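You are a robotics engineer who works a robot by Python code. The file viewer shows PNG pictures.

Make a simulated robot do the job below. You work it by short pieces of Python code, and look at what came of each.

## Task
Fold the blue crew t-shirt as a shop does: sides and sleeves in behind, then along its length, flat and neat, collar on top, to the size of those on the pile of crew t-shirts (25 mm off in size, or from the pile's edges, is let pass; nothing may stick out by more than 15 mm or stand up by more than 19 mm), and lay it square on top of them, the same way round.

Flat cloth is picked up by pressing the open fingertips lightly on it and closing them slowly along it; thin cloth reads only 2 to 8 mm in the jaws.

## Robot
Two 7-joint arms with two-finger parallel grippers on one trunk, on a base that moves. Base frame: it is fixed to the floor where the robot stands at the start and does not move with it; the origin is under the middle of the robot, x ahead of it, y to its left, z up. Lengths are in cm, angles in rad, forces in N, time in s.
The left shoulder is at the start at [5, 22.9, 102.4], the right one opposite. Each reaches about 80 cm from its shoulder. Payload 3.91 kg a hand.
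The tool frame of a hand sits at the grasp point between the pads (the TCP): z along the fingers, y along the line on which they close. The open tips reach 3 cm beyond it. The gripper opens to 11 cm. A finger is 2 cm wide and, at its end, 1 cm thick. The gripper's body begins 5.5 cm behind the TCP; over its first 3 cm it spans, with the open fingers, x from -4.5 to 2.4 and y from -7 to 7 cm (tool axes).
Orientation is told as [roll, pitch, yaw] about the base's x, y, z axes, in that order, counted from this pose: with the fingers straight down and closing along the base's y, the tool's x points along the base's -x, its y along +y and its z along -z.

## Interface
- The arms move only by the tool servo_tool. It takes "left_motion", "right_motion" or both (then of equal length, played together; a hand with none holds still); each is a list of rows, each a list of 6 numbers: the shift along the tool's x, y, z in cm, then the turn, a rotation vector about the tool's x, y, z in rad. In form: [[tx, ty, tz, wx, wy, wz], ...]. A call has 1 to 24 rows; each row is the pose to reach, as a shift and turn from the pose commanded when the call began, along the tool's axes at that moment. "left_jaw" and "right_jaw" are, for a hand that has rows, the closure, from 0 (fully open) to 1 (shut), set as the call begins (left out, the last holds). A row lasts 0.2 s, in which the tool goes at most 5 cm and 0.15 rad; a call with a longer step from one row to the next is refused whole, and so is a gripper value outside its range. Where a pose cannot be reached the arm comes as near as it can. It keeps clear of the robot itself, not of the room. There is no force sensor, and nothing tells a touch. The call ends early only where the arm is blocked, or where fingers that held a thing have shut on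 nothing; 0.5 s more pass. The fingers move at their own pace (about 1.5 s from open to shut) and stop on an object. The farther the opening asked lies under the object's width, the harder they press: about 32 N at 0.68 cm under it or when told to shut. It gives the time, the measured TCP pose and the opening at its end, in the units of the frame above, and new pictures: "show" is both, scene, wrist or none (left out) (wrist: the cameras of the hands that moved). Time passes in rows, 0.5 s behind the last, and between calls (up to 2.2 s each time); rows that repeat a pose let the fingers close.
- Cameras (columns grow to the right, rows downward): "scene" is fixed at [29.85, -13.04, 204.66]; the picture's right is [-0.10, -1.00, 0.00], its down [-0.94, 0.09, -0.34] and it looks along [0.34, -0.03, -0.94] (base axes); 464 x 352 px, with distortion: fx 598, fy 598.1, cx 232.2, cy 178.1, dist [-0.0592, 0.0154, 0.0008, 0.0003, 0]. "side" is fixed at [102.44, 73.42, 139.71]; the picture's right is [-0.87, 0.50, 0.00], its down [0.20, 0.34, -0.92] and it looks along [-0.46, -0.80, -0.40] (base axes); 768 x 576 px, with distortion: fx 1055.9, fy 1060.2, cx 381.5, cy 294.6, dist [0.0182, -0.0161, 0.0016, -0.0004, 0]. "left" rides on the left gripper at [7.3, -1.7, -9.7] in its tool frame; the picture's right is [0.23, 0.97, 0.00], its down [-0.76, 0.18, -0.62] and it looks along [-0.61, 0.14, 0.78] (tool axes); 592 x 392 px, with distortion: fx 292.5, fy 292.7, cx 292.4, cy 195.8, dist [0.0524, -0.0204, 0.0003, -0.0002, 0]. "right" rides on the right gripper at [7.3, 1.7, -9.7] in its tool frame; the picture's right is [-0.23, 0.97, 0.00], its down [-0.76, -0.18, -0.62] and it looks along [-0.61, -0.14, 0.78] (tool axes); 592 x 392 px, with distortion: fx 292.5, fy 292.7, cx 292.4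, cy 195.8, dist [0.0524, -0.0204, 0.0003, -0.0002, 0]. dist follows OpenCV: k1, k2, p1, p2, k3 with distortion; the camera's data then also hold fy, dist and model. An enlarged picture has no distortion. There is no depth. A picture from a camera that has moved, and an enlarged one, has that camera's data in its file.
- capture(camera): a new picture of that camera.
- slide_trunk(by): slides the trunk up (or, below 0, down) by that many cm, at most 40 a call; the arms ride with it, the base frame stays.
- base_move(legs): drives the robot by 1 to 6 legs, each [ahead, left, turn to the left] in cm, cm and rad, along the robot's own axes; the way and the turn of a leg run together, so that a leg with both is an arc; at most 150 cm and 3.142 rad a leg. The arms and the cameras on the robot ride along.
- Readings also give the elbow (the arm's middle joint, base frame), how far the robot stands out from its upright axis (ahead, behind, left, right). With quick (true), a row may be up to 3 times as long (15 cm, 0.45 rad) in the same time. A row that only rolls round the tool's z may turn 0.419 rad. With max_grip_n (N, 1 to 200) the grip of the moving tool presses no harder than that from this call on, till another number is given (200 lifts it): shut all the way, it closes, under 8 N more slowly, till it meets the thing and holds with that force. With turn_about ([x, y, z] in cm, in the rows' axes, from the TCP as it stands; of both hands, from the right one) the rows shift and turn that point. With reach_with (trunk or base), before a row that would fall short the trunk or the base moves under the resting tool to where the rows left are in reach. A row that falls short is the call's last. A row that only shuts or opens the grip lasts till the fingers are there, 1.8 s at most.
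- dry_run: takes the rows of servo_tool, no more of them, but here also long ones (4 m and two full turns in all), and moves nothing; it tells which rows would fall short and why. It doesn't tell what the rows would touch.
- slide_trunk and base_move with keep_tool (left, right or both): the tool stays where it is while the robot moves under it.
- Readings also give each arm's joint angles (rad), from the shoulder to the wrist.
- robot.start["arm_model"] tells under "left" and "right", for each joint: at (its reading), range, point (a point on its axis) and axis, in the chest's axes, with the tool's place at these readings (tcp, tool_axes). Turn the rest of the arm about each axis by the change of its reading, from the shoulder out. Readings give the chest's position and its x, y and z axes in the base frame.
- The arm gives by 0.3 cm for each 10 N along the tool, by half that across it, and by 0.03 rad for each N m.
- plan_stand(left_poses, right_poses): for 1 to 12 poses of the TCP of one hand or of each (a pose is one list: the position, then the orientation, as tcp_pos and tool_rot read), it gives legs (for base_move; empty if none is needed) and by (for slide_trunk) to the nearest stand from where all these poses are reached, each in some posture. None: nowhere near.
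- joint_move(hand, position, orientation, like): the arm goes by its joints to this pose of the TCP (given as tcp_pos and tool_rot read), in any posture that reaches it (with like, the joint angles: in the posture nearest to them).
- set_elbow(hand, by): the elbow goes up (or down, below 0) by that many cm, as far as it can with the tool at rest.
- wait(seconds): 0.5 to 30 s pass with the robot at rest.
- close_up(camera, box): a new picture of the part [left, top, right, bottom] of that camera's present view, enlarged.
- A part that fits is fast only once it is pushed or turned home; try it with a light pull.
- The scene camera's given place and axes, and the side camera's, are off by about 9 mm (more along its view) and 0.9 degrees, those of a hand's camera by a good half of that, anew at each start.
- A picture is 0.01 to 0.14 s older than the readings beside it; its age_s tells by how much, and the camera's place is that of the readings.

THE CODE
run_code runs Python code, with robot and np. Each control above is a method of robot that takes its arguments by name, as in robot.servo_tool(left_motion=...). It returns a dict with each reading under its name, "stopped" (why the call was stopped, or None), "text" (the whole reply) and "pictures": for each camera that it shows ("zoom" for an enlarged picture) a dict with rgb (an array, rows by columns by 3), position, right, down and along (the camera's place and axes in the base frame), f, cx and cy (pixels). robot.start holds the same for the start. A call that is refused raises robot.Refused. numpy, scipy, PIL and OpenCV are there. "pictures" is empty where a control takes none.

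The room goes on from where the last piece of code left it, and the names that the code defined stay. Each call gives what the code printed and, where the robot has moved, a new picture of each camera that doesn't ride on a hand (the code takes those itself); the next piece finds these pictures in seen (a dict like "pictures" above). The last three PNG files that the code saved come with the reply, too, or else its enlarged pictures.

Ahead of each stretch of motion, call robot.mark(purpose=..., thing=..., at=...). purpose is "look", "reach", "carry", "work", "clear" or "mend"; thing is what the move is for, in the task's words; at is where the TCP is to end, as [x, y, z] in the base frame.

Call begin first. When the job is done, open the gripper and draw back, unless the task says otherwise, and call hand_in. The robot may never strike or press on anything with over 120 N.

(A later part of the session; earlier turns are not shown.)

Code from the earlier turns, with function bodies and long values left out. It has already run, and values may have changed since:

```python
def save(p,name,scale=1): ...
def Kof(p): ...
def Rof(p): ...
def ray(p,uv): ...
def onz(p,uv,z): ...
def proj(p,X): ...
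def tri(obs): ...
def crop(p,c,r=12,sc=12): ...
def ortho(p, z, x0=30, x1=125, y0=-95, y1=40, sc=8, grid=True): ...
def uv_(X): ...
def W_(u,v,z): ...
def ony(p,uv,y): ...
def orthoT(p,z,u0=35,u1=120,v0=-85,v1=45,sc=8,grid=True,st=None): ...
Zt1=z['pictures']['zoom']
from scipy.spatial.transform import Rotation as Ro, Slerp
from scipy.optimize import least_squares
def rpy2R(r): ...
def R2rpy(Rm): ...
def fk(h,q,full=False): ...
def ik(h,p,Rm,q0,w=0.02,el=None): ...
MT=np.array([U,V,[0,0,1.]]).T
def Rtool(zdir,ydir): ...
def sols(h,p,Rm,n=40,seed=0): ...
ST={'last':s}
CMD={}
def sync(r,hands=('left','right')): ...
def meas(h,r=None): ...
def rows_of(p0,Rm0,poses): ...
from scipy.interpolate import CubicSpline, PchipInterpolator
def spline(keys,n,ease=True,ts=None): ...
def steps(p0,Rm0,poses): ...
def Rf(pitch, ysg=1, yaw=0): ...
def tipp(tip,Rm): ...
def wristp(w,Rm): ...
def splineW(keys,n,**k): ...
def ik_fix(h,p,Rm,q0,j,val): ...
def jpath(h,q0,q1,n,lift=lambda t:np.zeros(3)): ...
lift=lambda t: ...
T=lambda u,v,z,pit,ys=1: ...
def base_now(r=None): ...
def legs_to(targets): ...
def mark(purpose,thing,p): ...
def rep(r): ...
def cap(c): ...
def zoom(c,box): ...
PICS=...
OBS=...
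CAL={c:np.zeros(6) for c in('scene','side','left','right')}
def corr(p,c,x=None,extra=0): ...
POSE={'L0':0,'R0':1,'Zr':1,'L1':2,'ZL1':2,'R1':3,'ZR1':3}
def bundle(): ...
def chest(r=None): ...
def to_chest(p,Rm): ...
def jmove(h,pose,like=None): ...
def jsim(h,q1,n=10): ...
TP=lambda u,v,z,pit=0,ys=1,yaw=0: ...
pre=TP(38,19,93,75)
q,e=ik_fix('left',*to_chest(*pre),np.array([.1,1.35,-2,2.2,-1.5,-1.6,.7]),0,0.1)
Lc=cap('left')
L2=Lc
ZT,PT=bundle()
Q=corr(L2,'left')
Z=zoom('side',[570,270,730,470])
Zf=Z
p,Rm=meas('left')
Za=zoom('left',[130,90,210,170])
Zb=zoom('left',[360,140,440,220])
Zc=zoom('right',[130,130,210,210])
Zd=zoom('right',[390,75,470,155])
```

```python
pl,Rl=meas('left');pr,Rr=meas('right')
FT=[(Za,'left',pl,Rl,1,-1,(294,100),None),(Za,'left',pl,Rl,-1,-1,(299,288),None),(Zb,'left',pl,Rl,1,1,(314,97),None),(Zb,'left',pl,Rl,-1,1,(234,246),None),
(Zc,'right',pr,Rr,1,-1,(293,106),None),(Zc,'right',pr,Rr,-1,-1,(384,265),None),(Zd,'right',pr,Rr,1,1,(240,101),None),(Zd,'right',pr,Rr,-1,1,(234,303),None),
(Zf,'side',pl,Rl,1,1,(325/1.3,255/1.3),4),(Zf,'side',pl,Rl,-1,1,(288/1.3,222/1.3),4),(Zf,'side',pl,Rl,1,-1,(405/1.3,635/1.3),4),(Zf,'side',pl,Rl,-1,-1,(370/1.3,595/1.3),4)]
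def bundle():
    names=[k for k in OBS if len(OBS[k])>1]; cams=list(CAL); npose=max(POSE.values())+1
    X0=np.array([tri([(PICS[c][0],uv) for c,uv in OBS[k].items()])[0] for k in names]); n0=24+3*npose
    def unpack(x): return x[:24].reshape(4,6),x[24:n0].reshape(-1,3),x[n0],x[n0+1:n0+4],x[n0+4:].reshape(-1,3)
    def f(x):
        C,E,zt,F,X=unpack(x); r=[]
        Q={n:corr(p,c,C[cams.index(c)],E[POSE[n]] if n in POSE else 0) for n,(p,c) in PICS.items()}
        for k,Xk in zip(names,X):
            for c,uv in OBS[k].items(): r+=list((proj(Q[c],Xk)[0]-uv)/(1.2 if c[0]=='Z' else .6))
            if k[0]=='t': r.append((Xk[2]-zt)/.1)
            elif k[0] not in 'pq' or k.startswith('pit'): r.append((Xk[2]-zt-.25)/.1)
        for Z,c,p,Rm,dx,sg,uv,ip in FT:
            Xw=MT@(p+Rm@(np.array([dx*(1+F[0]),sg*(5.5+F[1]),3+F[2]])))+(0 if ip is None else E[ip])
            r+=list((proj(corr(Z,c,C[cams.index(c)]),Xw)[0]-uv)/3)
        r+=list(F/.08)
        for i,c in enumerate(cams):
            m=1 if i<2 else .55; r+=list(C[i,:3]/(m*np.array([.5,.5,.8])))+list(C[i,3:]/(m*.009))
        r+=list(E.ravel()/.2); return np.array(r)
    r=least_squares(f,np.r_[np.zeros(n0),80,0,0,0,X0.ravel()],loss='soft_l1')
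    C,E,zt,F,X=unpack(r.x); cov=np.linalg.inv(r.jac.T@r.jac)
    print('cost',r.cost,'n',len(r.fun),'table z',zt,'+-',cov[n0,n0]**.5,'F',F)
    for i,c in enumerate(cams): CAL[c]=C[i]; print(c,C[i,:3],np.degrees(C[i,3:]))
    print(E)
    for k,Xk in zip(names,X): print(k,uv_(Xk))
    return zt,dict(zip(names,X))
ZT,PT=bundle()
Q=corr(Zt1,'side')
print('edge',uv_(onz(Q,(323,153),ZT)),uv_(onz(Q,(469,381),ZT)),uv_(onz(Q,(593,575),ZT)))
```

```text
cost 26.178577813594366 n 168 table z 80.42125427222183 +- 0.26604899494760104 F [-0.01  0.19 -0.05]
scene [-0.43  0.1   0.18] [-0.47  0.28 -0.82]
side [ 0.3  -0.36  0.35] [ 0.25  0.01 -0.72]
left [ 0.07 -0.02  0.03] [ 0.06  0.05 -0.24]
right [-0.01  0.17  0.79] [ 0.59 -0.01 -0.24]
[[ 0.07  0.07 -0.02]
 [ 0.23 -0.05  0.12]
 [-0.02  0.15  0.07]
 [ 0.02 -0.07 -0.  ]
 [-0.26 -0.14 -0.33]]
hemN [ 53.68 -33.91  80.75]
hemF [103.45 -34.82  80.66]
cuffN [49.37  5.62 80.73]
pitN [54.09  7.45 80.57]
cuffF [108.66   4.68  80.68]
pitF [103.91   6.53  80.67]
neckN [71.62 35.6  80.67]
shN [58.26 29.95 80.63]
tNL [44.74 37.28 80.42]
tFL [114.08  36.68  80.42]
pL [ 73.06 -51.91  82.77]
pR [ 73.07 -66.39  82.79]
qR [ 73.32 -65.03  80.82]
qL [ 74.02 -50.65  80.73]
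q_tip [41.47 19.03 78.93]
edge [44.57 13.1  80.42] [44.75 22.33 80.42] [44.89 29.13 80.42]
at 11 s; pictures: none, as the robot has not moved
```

```python
def go(left=None,right=None,lj=None,rj=None,dry=False,show='none',quiet=False,**kw):
    a={}; n=max(len(x) for x in(left,right) if x is not None)
    H={}
    for h,ps,j in(('left',left,lj),('right',right,rj)):
        if ps is None: continue
        ps=list(ps)+[ps[-1]]*(n-len(ps)); H[h]=ps
        d,t=steps(*CMD[h],ps)
        if not dry: assert d<=5 and t<=.15,(h,d,t)
        a[h+'_motion']=rows_of(*CMD[h],ps)
        if j is not None and not dry: a[h+'_jaw']=float(np.clip(1-j/11,0,1))
    if dry:
        t=robot.dry_run(**a)['text']; print(t,{h:np.round(steps(*CMD[h],H[h]),2) for h in H}); return t
    r=robot.servo_tool(show=show,**a,**kw); ST['last']=r
    for h in H: CMD[h]=H[h][-1]
    if r['stopped'] or 'short' in r['text']: print('!!',r['text'])
    if not quiet: rep(r)
    for h in H:
        p,Rm=meas(h); print('  err',h,p-CMD[h][0],np.round(Ro.from_matrix(Rm@CMD[h][1].T).as_rotvec(),3).tolist())
    return r
pL_=spline([CMD['left'],TP(38.2,19.1,85,78),TP(39.3,19.2,81,80),TP(43.6,19.2,80.7,80)],15)
pR_=spline([CMD['right'],TP(56.7,-31.8,92,0),TP(56.7,-31.8,83.5,0)],15)
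t=go(pL_,pR_,dry=True)
if 'every' in t:
    mark('reach','near sleeve tip and hem corner of the blue crew t-shirt',pL_[-1][0])
    r=go(pL_,pR_,lj=7,rj=4.2,show='wrist')
    L3=r['pictures']['left'];R3=r['pictures']['right']; save(L3,'l.png',1.5);save(R3,'r.png',1.5)
```

```text
every row is in reach {'left': array([1.64, 0.01]), 'right': array([3.88, 0.14])}
t 14.8 stopped None base [ 18.52 -13.95  -0.01] chest z 125.39
  left tips [43.61 19.27 80.73] z [ 0.98 -0.   -0.18] y [ 0.18 -0.    0.98] w 6.99 elbow [ 25.56  35.8  109.52] q [ 0.13  1.09 -1.8   1.75 -1.43 -1.55  0.92]
  right tips [ 56.64 -31.75  83.53] z [ 0. -0. -1.] y [1.   0.01 0.  ] w 4.21 elbow [ 48.61 -54.93 122.78] q [ 1.51  0.68 -2.19  1.9  -1.86  0.98 -0.26]
  err left [0.01 0.08 0.04] [0.004, 0.002, -0.004]
  err right [-0.06  0.06  0.03] [-0.004, -0.0, 0.005]
at 15 s; pictures: scene, side, l.png, r.png
```

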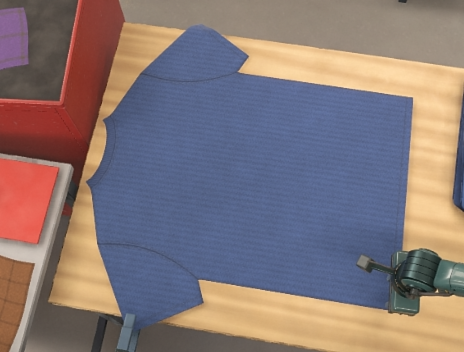

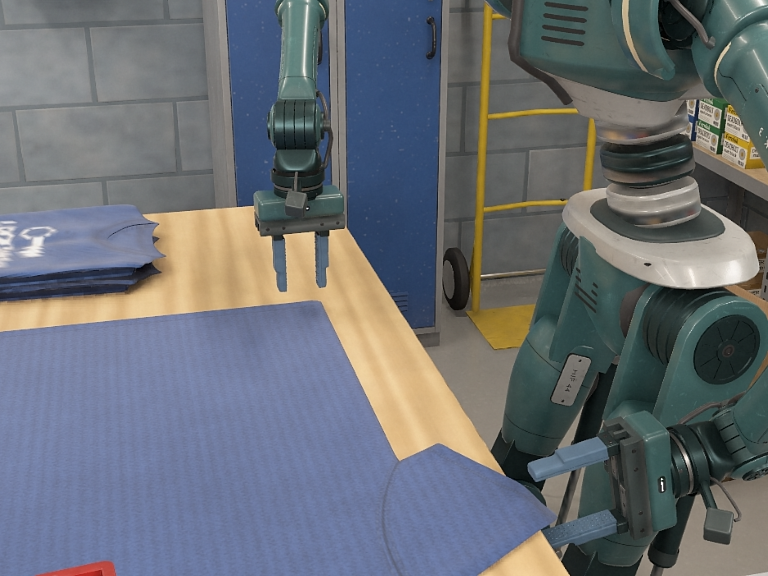

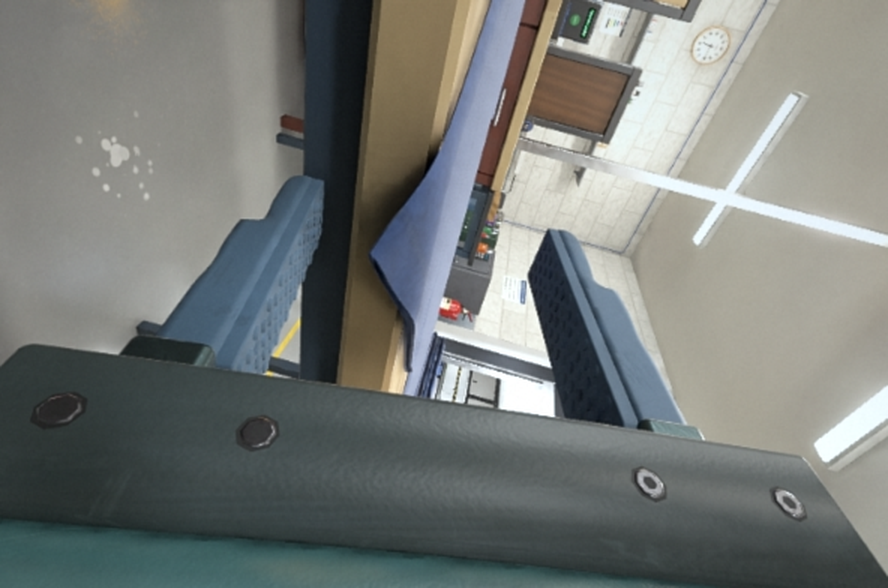

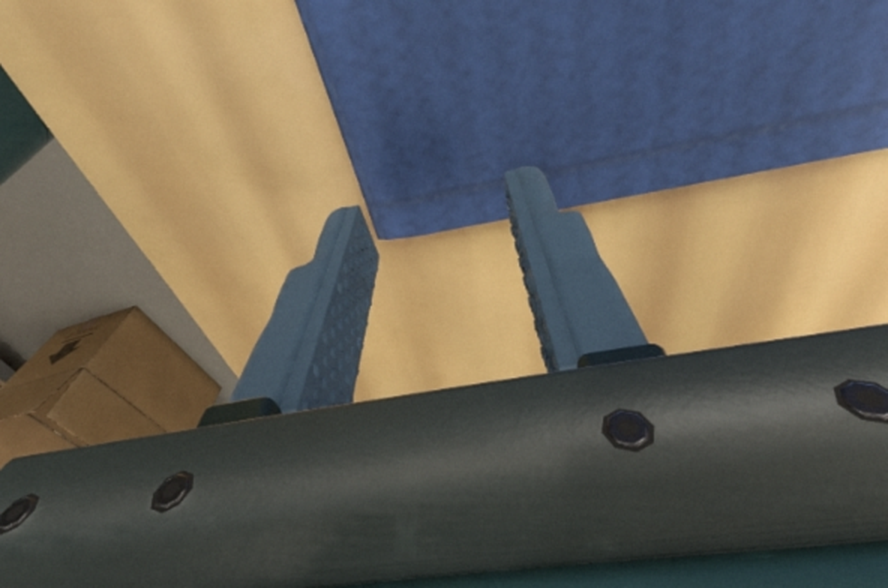

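```python
PICS['L3']=(L3,'left');POSE['L3']=5;PICS['R3']=(R3,'right');POSE['R3']=6
OBS['q_tip']['L3']=(371/1.5,255/1.5); OBS['hemN']['R3']=(380/1.5,239/1.5)
Zg=zoom('side',[250,250,360,330]); Zh=zoom('side',[500,420,640,570])
save(Zg,'z1.png',1.3); save(Zh,'z2.png',1.3)
ZT,PT=bundle()
Q=corr(L3,'left'); 
for q in [(460,5),(440,110),(392,340),(386,385)]:
    o,v=ray(Q,np.array(q)/1.5); o=MT.T@o;v=MT.T@v; print([ (o+v*(u-o[0])/v[0]) for u in (44.6,45)])
Z=zoom('left',[200,60,340,270]); save(Z,'z3.png',1.6)
```

```text
cost 26.973465291252523 n 178 table z 80.52530878122785 +- 0.19612715563537556 F [-0.01  0.18 -0.07]
scene [-0.45  0.11  0.23] [-0.5   0.28 -0.8 ]
side [ 0.33 -0.44  0.48] [ 0.26  0.04 -0.68]
left [ 0.06 -0.02  0.03] [ 0.1   0.04 -0.23]
right [-0.02  0.17  0.79] [ 0.64 -0.05 -0.26]
[[ 0.11  0.07  0.01]
 [ 0.29 -0.04  0.14]
 [-0.    0.19  0.08]
 [ 0.03 -0.02 -0.01]
 [-0.18 -0.15 -0.23]
 [-0.01  0.02 -0.15]
 [-0.09 -0.08  0.08]]
hemN [ 53.73 -33.83  80.83]
hemF [103.45 -34.73  80.76]
cuffN [49.4   5.64 80.84]
pitN [54.12  7.47 80.69]
cuffF [108.65   4.72  80.78]
pitF [103.9    6.58  80.78]
neckN [71.63 35.6  80.77]
shN [58.28 29.95 80.74]
tNL [44.78 37.27 80.52]
tFL [114.06  36.7   80.53]
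pL [ 73.1  -51.82  82.83]
pR [ 73.12 -66.28  82.84]
qR [ 73.36 -64.92  80.88]
qL [ 74.05 -50.56  80.79]
q_tip [41.52 19.05 79.07]
[array([44.6 , 25.35, 79.93]), array([45.  , 25.31, 79.88])]
[array([44.6 , 22.7 , 79.99]), array([45.  , 22.59, 79.95])]
[array([44.6 , 12.77, 80.08]), array([45.  , 12.36, 80.04])]
[array([44.6 ,  9.73, 80.27]), array([45.  ,  9.24, 80.24])]
at 15 s; pictures: z1.png, z2.png, z3.png
```

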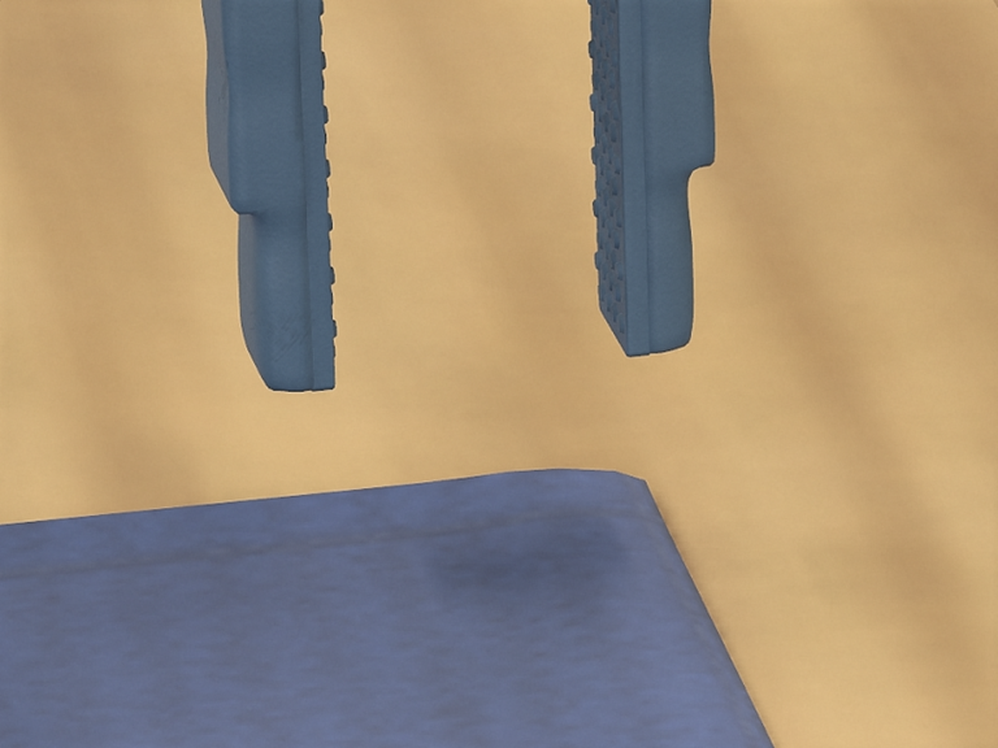

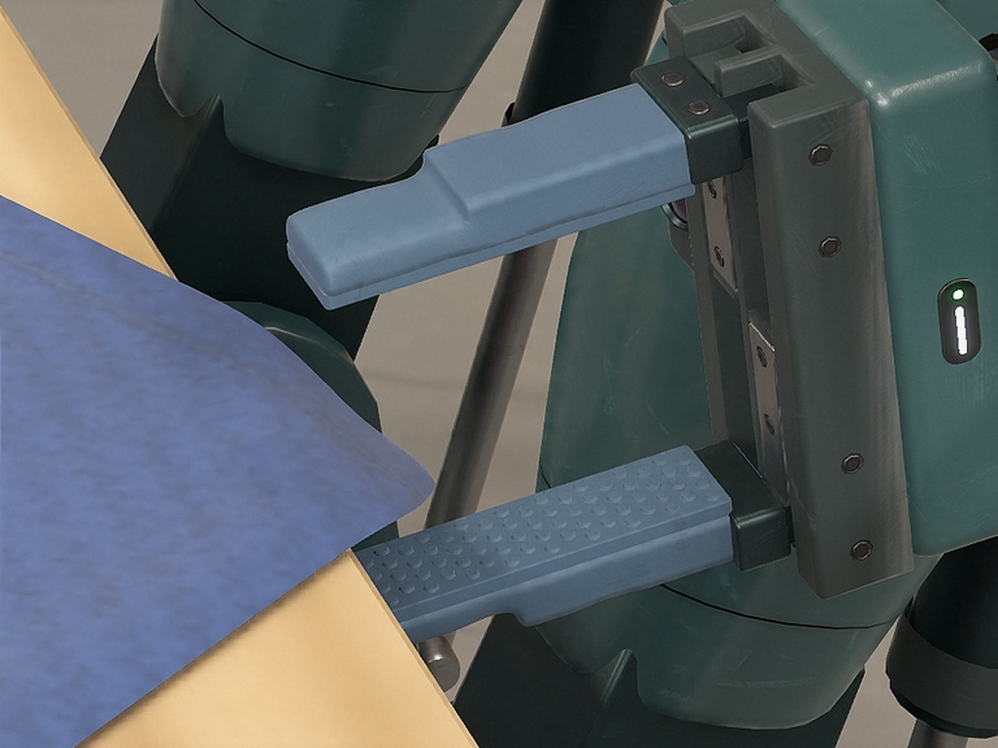

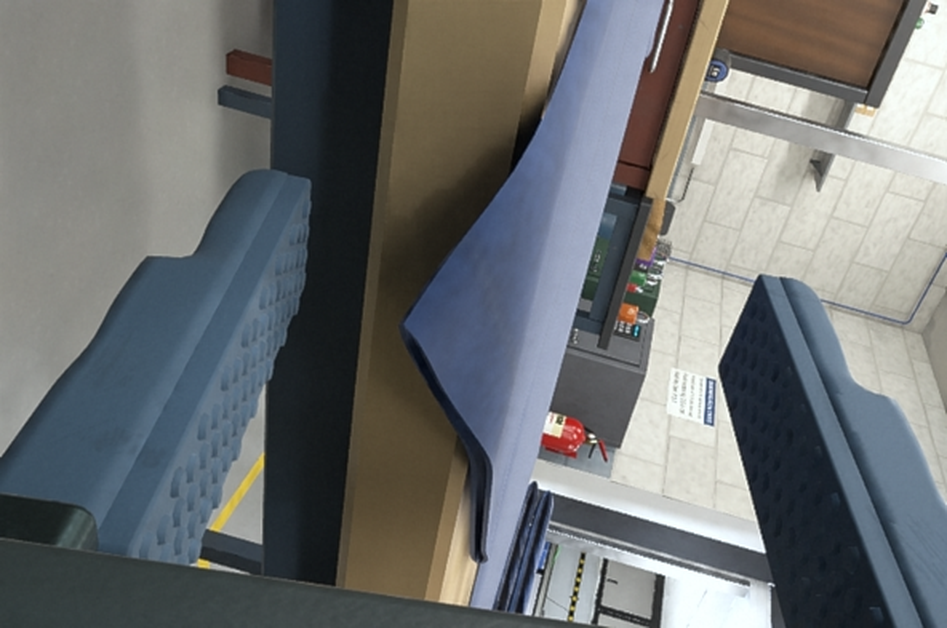

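```python
def line(h,pose,n,ease=True): return spline([CMD[h],pose],n,ease)
mark('reach','near sleeve tip and hem corner of the blue crew t-shirt',TP(44,19.1,81,80)[0])
r=go(line('left',TP(44.0,19.1,81.0,80),3)+[TP(44.0,19.1,81.0,80)]*3,spline([CMD['right'],TP(56.85,-31.8,81.2),TP(56.85,-31.8,80.3)],6,ts=[0,.5,1]),lj=0,show='wrist')
save(r['pictures']['left'],'l.png',1.5);save(r['pictures']['right'],'r.png',1.5); save(zoom('side',[250,250,360,330]),'z.png')
```

```text
t 16.3 stopped None base [ 18.52 -13.95  -0.01] chest z 125.4
  left tips [43.91 19.14 80.96] z [ 0.98  0.   -0.17] y [ 0.17 -0.    0.98] w 0.26 elbow [ 25.66  35.81 109.51] q [ 0.13  1.09 -1.79  1.77 -1.42 -1.55  0.91]
  right tips [ 56.81 -31.73  80.34] z [-0. -0. -1.] y [ 1.    0.01 -0.  ] w 4.21 elbow [ 48.95 -54.01 120.79] q [ 1.44  0.64 -2.2   1.81 -1.9   0.93 -0.27]
  err left [-0.09  0.03 -0.04] [0.004, 0.001, 0.003]
  err right [-0.04  0.09  0.04] [-0.004, 0.002, 0.005]
at 16 s; pictures: scene, side, l.png, r.png, z.png
```

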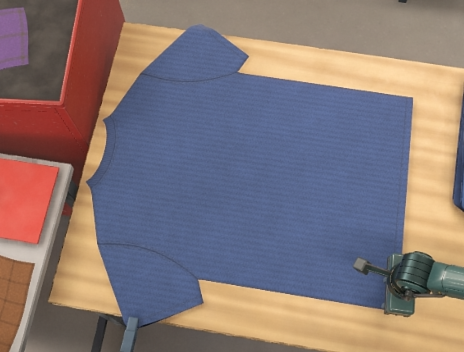

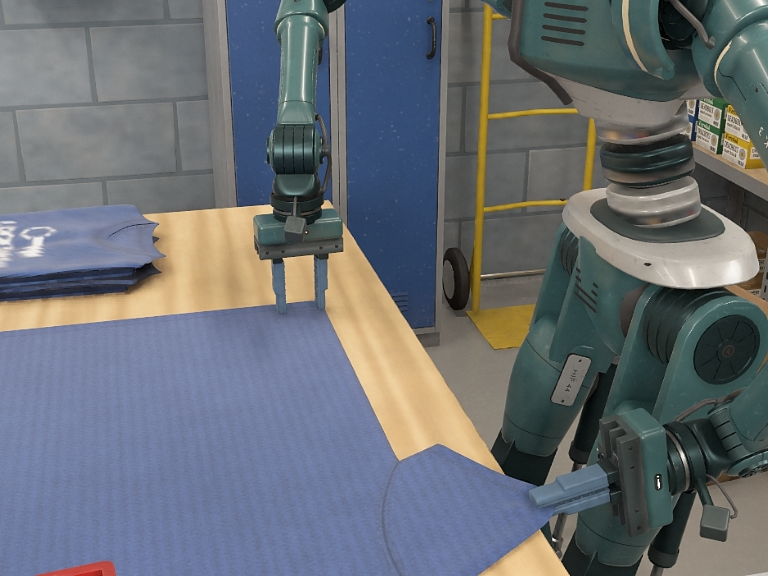

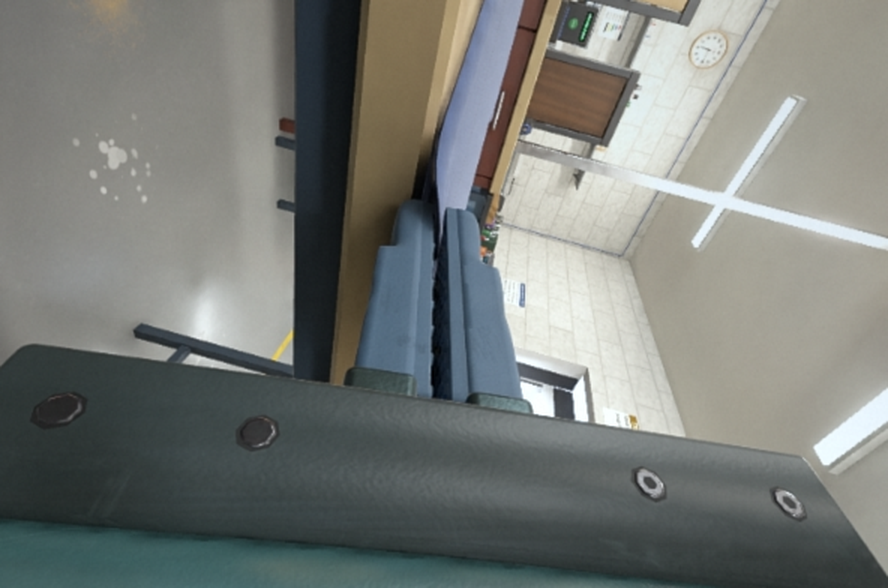

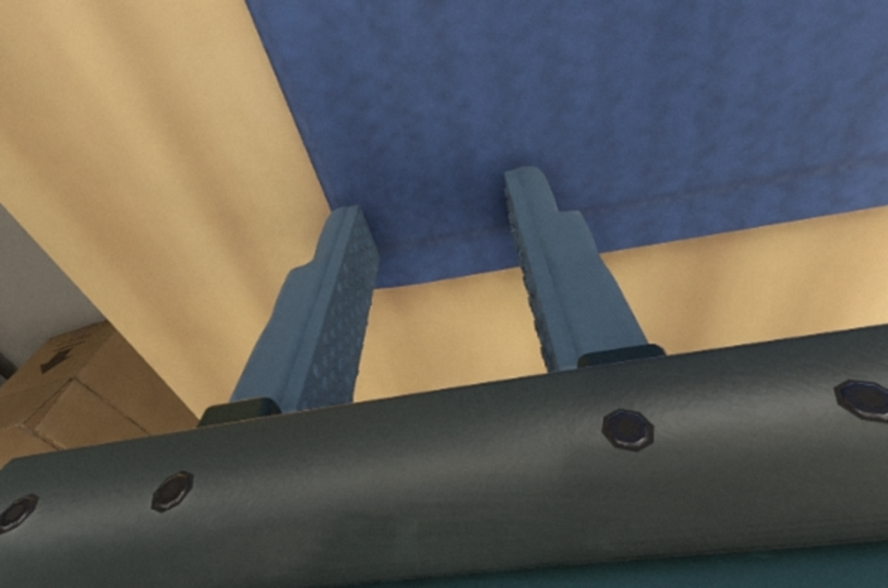

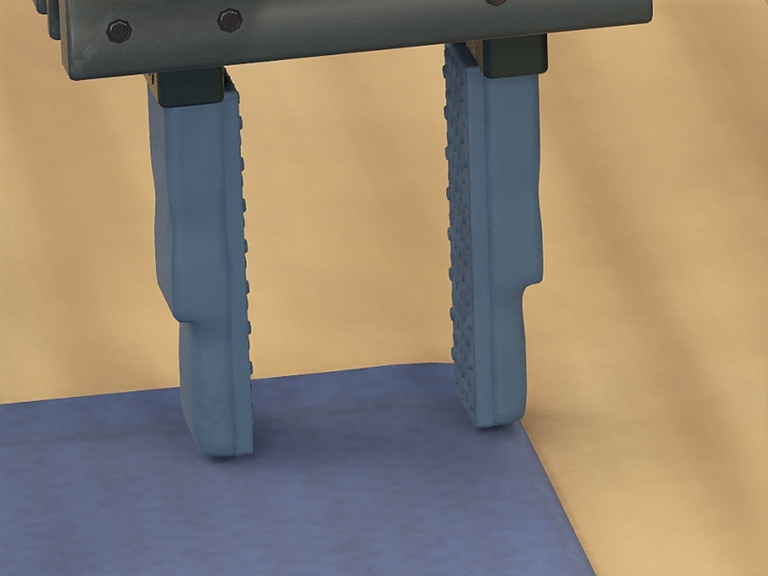

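```python
r=go(right=line('right',TP(56.9,-31.8,79.9),2))
save(zoom('side',[250,250,360,330]),'z.png')
```

```text
t 17.0 stopped None base [ 18.52 -13.95  -0.01] chest z 125.4
  left tips [43.89 19.14 80.96] z [ 0.98  0.   -0.17] y [ 0.17 -0.    0.98] w 0.26 elbow [ 25.66  35.81 109.51] q [ 0.13  1.09 -1.79  1.77 -1.42 -1.55  0.91]
  right tips [ 56.87 -31.75  80.11] z [ 0. -0. -1.] y [1.   0.01 0.  ] w 4.21 elbow [ 48.92 -53.91 120.71] q [ 1.43  0.64 -2.2   1.81 -1.9   0.93 -0.26]
  err right [-0.04  0.07  0.21] [-0.004, -0.002, 0.005]
at 17 s; pictures: scene, side, z.png
```

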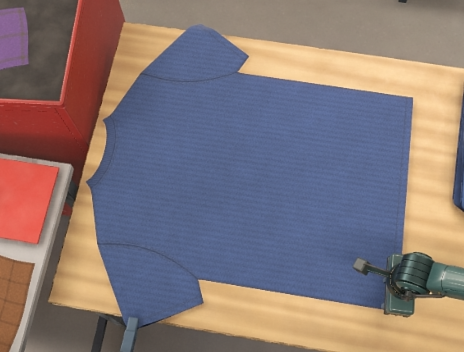

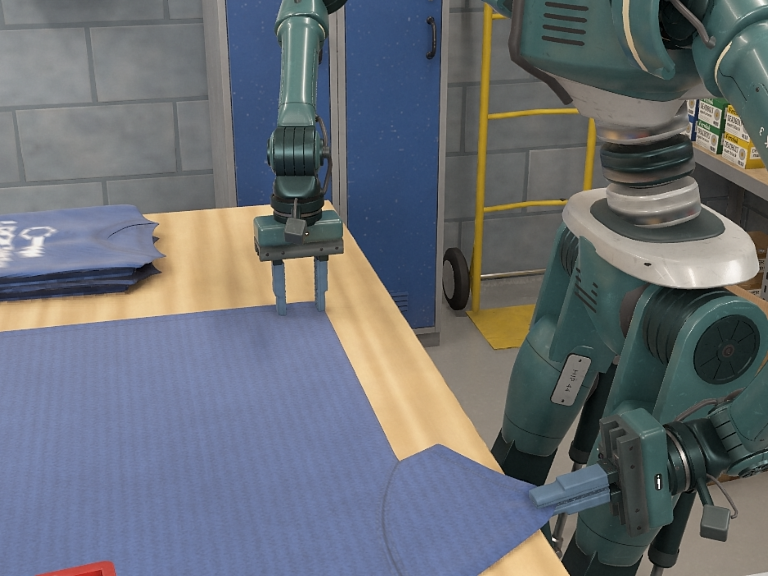

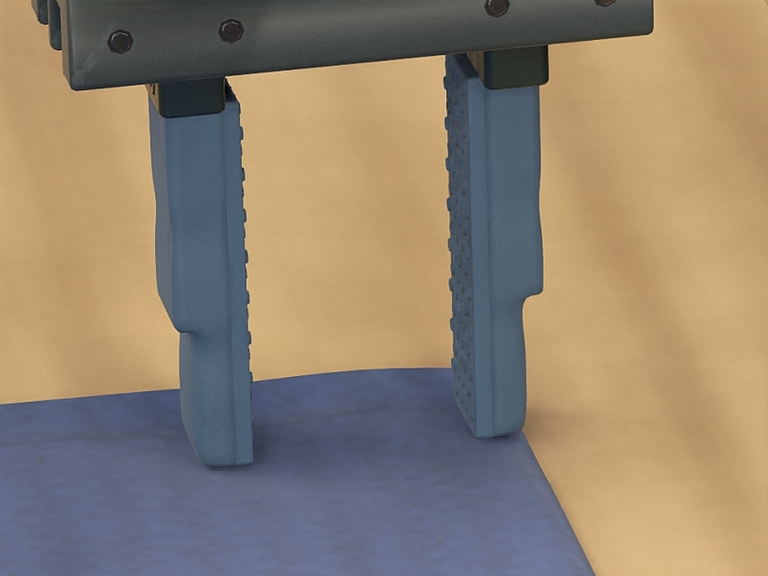

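```python
def shift(h,d): return (CMD[h][0]+np.array(d,float),CMD[h][1])
for w in (2.9,1.6):
    r=go(right=[shift('right',[.65,0,0])],rj=w,quiet=True); print(r['right_width'])
save(cap('right'),'r.png',1.5)
r=go(right=[shift('right',[.5,0,0])]*3,rj=0,show='wrist')
save(r['pictures']['right'],'r2.png',1.5); save(zoom('side',[250,250,360,330]),'z.png')
```

```text
err right [0.04 0.13 0.25] [0.003, -0.0, -0.004]
2.78
  err right [-0.    0.14  0.25] [0.003, -0.005, 0.001]
1.53
t 19.3 stopped None base [ 18.52 -13.95  -0.01] chest z 125.39
  left tips [43.88 19.14 80.96] z [ 0.98  0.   -0.17] y [ 0.17 -0.    0.98] w 0.26 elbow [ 25.66  35.81 109.51] q [ 0.13  1.09 -1.79  1.77 -1.42 -1.55  0.91]
  right tips [ 58.61 -31.63  80.16] z [-0.  0. -1.] y [ 1.  0. -0.] w 0.6 elbow [ 49.24 -53.52 120.6 ] q [ 1.43  0.62 -2.17  1.74 -1.84  0.93 -0.33]
  err right [-0.08  0.16  0.26] [0.003, 0.003, 0.0]
at 20 s; pictures: scene, side, r.png, r2.png, z.png
```

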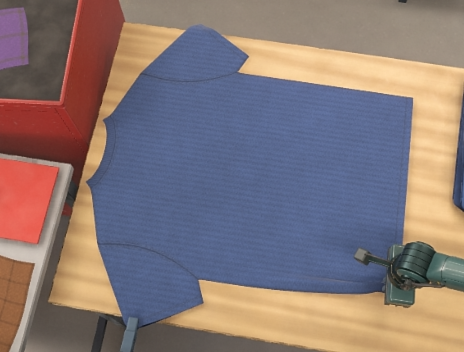

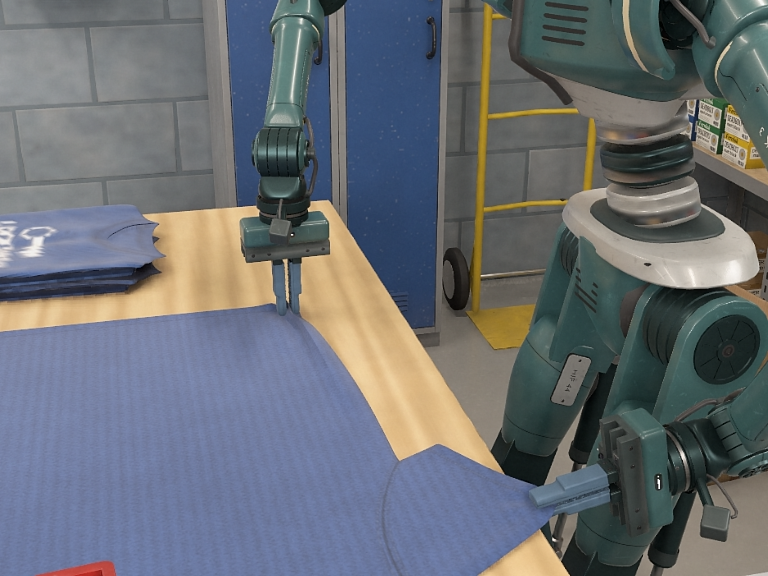

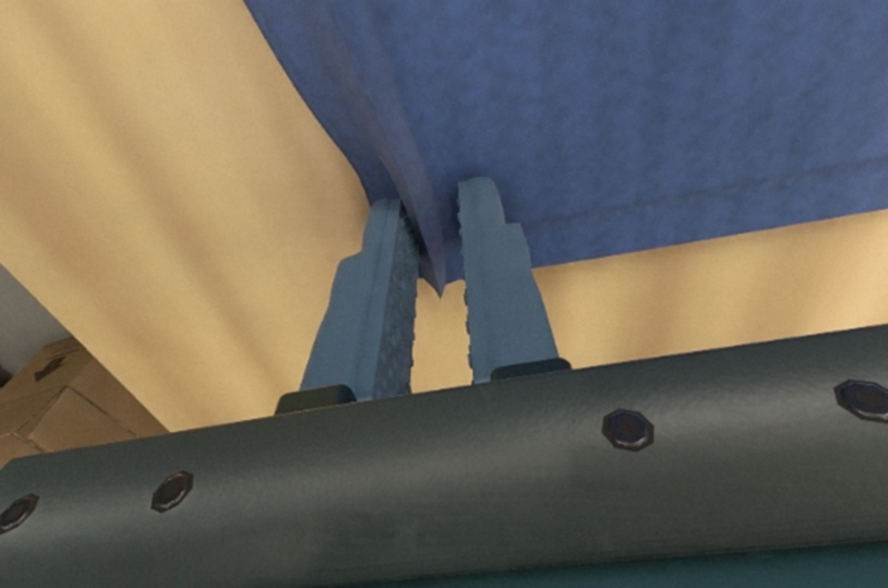

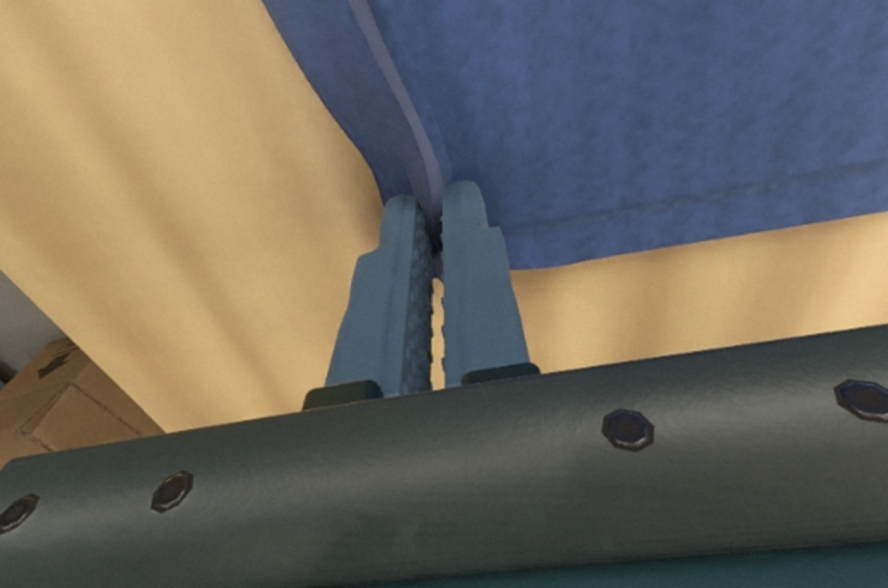

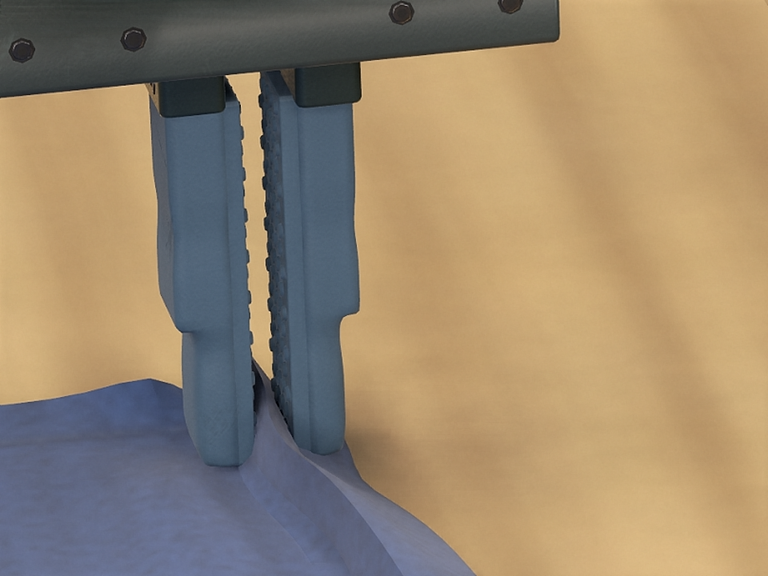

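```python
def arc(p0,p1,H,pit,s,ys=1,yaw=0):
    out=[]
    for t in s:
        p=np.array(p0)*(1-t)+np.array(p1)*t+np.array([0,0,H*4*t*(1-t)])
        out.append(tipp(p,Rf(float(pit(t)),ys,yaw)))
    return out
def ease(n,a=0,b=1):
    t=np.arange(1,n+1)/n; return a+(b-a)*(0.55*t+0.45*t*t*(3-2*t))
AL=lambda s:arc([44,19.1,81],[85.4,18.7,82],14,PchipInterpolator([0,.25,.5,.75,1],[80,62,42,28,25]),s)
AR=lambda s:arc([58.7,-31.8,80.1],[69.3,-31.9,82.2],4.0,PchipInterpolator([0,.3,1],[0,-3,-35]),s)
go(AL(ease(18,0,.86))+AL([.93,1]),AR(ease(18,0,.86))+AR([.93,1]),dry=True)
mark('work','near side and sleeve of the blue crew t-shirt',AL([1])[0][0])
r=go(AL(ease(18,0,.86)),AR(ease(18,0,.86)),show='wrist')
save(r['pictures']['left'],'l.png',1.5);save(r['pictures']['right'],'r.png',1.5)
```

```text
right hand would fall short: row 20 (row 20: the arm is stretched; short by 1.3 cm and 0.07 rad; the last pose is in reach with the trunk moved by -10.0 cm; with reach_with the robot looks for a place from which the rows are in reach) {'left': array([4.61, 0.09]), 'right': array([1.4 , 0.08])}
t 23.6 stopped None base [ 18.52 -13.95  -0.01] chest z 125.44
  left tips [79.6  18.83 88.54] z [ 0.44  0.   -0.9 ] y [0.9  0.   0.44] w 0.26 elbow [ 43.3   31.15 115.11] q [ 1.06  0.85 -1.32  1.36  1.01 -0.97 -0.96]
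  right tips [ 67.79 -31.78  83.84] z [-0.43 -0.   -0.9 ] y [ 0.9  -0.   -0.43] w 0.34 elbow [ 52.98 -42.88 117.5 ] q [ 1.33  0.26 -1.98  0.76 -1.18  1.48 -1.13]
  err left [-0.02  0.07 -0.07] [0.0, -0.004, 0.001]
  err right [-0.03  0.12  0.01] [-0.003, -0.003, -0.003]
at 24 s; pictures: scene, side, l.png, r.png
```

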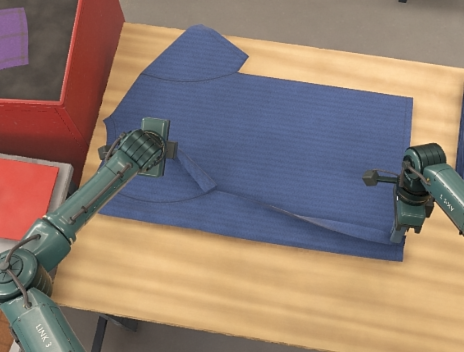

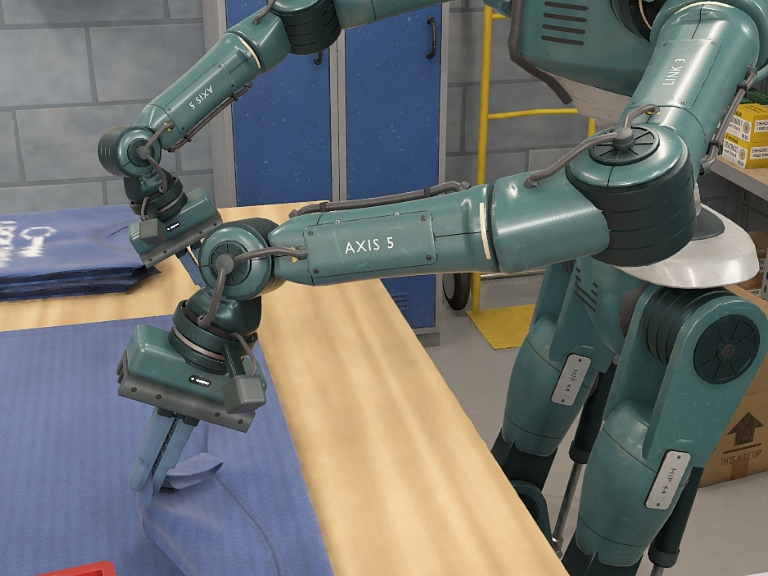

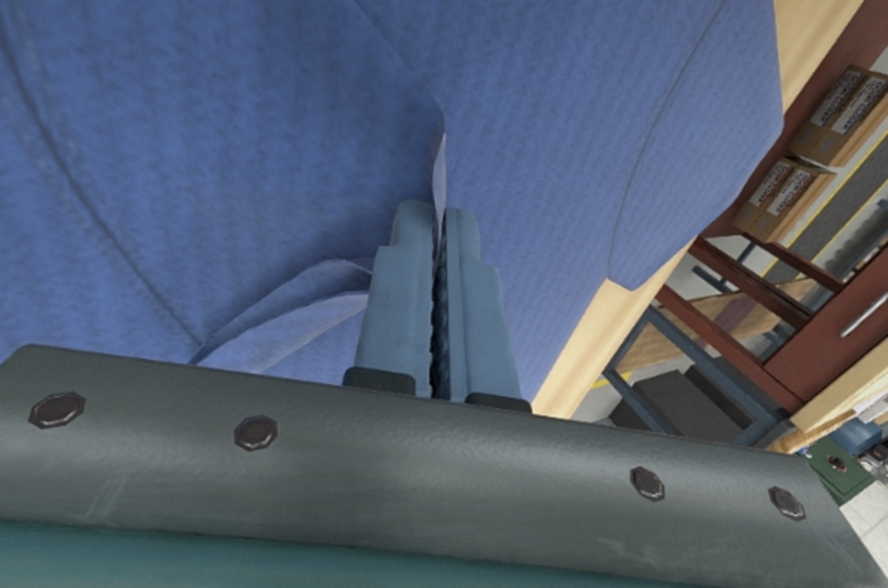

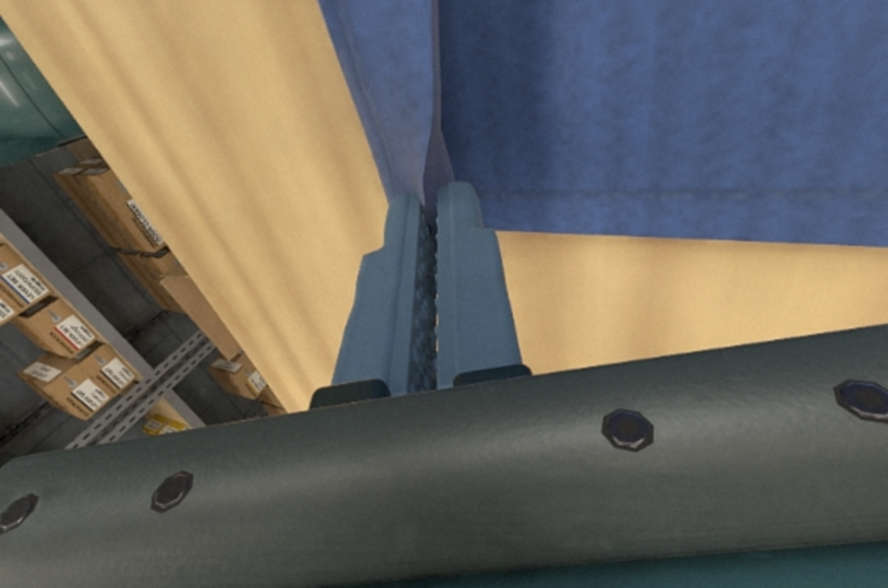

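```python
def top(z=80.6,box=None,u0=40,u1=118,v0=-48,v1=42,sc=12):
    p=cap('scene') if box is None else zoom('scene',box)
    return orthoT(corr(p,'scene'),z,u0,u1,v0,v1,sc)
save(top(),'o.png')
save(zoom('scene',[270,170,430,280]),'z1.png',2.2)
save(zoom('scene',[90,110,270,250]),'z2.png',2.2)
```

```text
at 24 s; pictures: o.png, z1.png, z2.png
```

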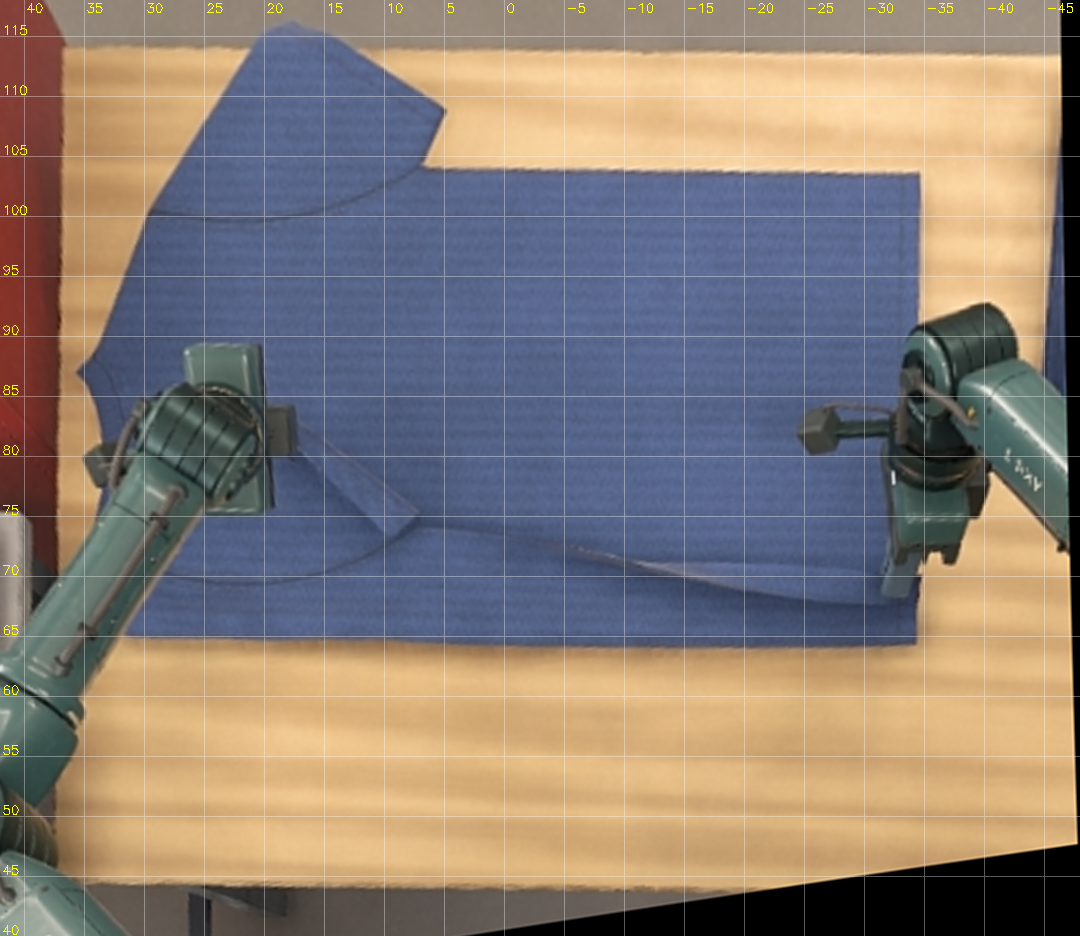

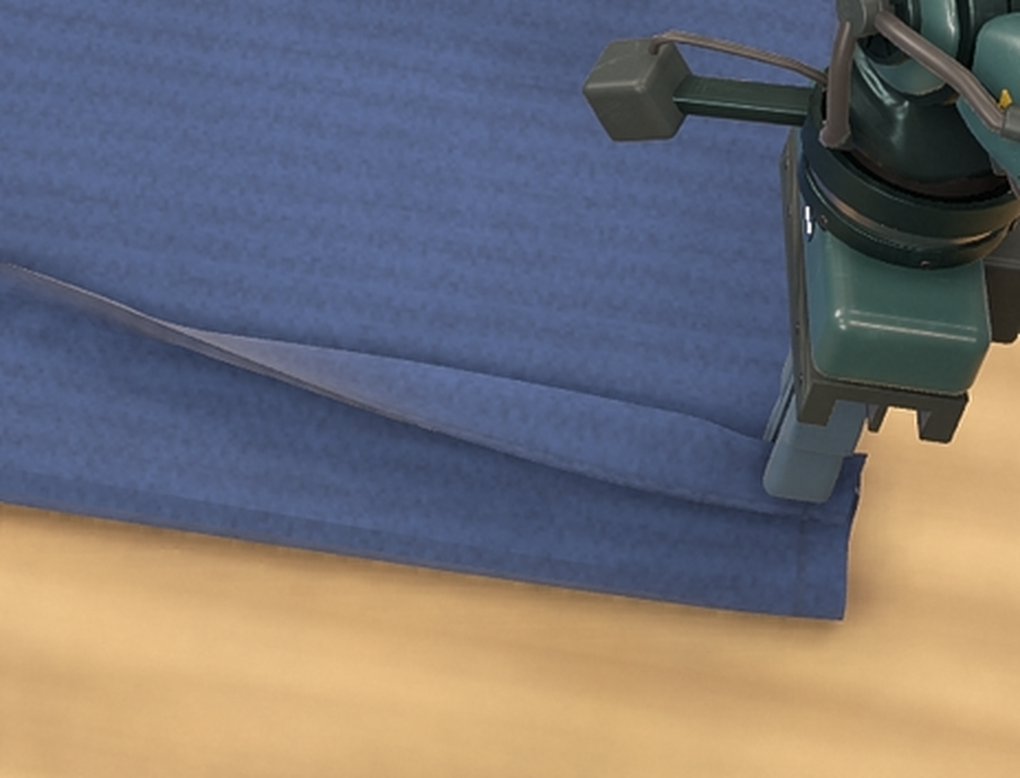

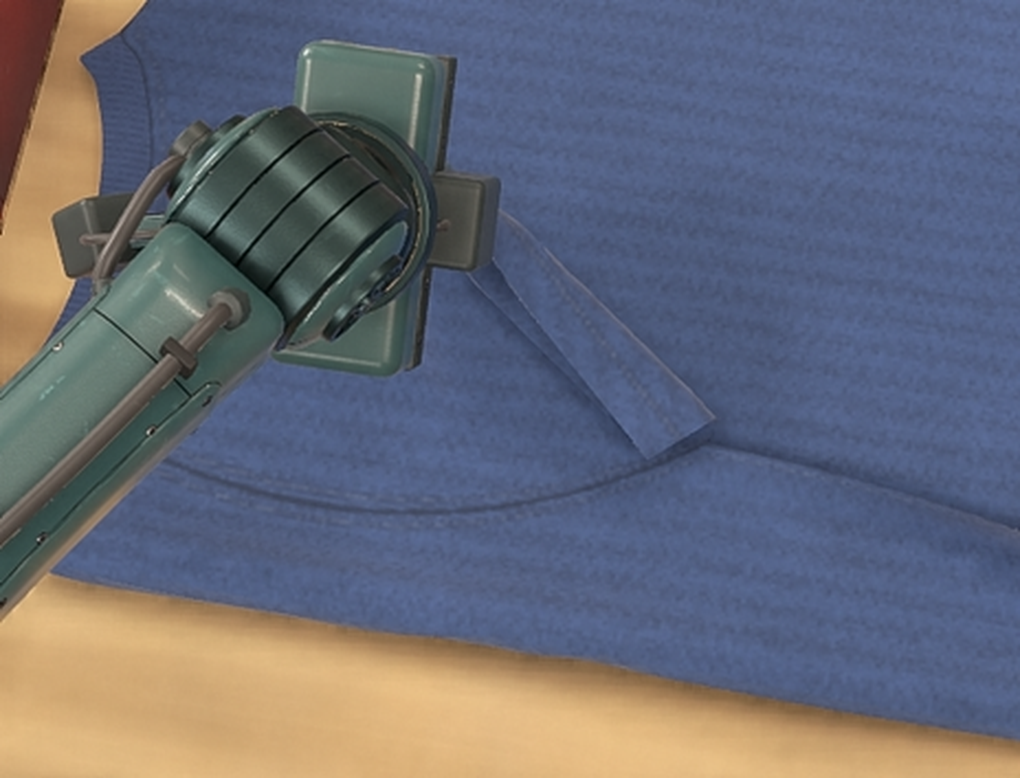

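```python
r=go(spline([CMD['left'],TP(83.3,18.7,84.8,26),TP(85.7,18.7,82,25)],6),spline([CMD['right'],TP(69.6,-31.9,82.1,-22)],6),quiet=True)
mark('clear','near side and sleeve of the blue crew t-shirt',TP(86,18.7,86,25)[0])
r=go(line('left',TP(86.3,18.7,83.4,27),3),line('right',TP(70.3,-31.9,83,-18),3),lj=3.5,rj=4,show='wrist')
save(r['pictures']['left'],'l.png',1.5);save(r['pictures']['right'],'r.png',1.5);save(top(),'o.png')
```

```text
err left [-0.04  0.   -0.01] [0.0, 0.001, -0.002]
  err right [-0.05  0.18  0.04] [-0.0, 0.0, 0.0]
t 27.9 stopped None base [ 18.52 -13.95  -0.01] chest z 125.44
  left tips [86.25 18.78 83.38] z [ 0.45 -0.   -0.89] y [ 0.89 -0.    0.45] w 3.56 elbow [ 48.23  23.58 112.5 ] q [ 1.06  0.55 -1.29  0.79  1.11 -0.82 -1.26]
  right tips [ 70.26 -31.71  83.04] z [-0.31  0.   -0.95] y [ 0.95  0.   -0.31] w 4.03 elbow [ 52.89 -43.32 117.8 ] q [ 1.34  0.27 -1.98  0.8  -1.24  1.36 -1.11]
  err left [-0.04  0.08 -0.01] [0.0, 0.003, -0.002]
  err right [-0.05  0.18  0.04] [0.004, -0.001, 0.001]
at 28 s; pictures: scene, side, l.png, r.png, o.png
```

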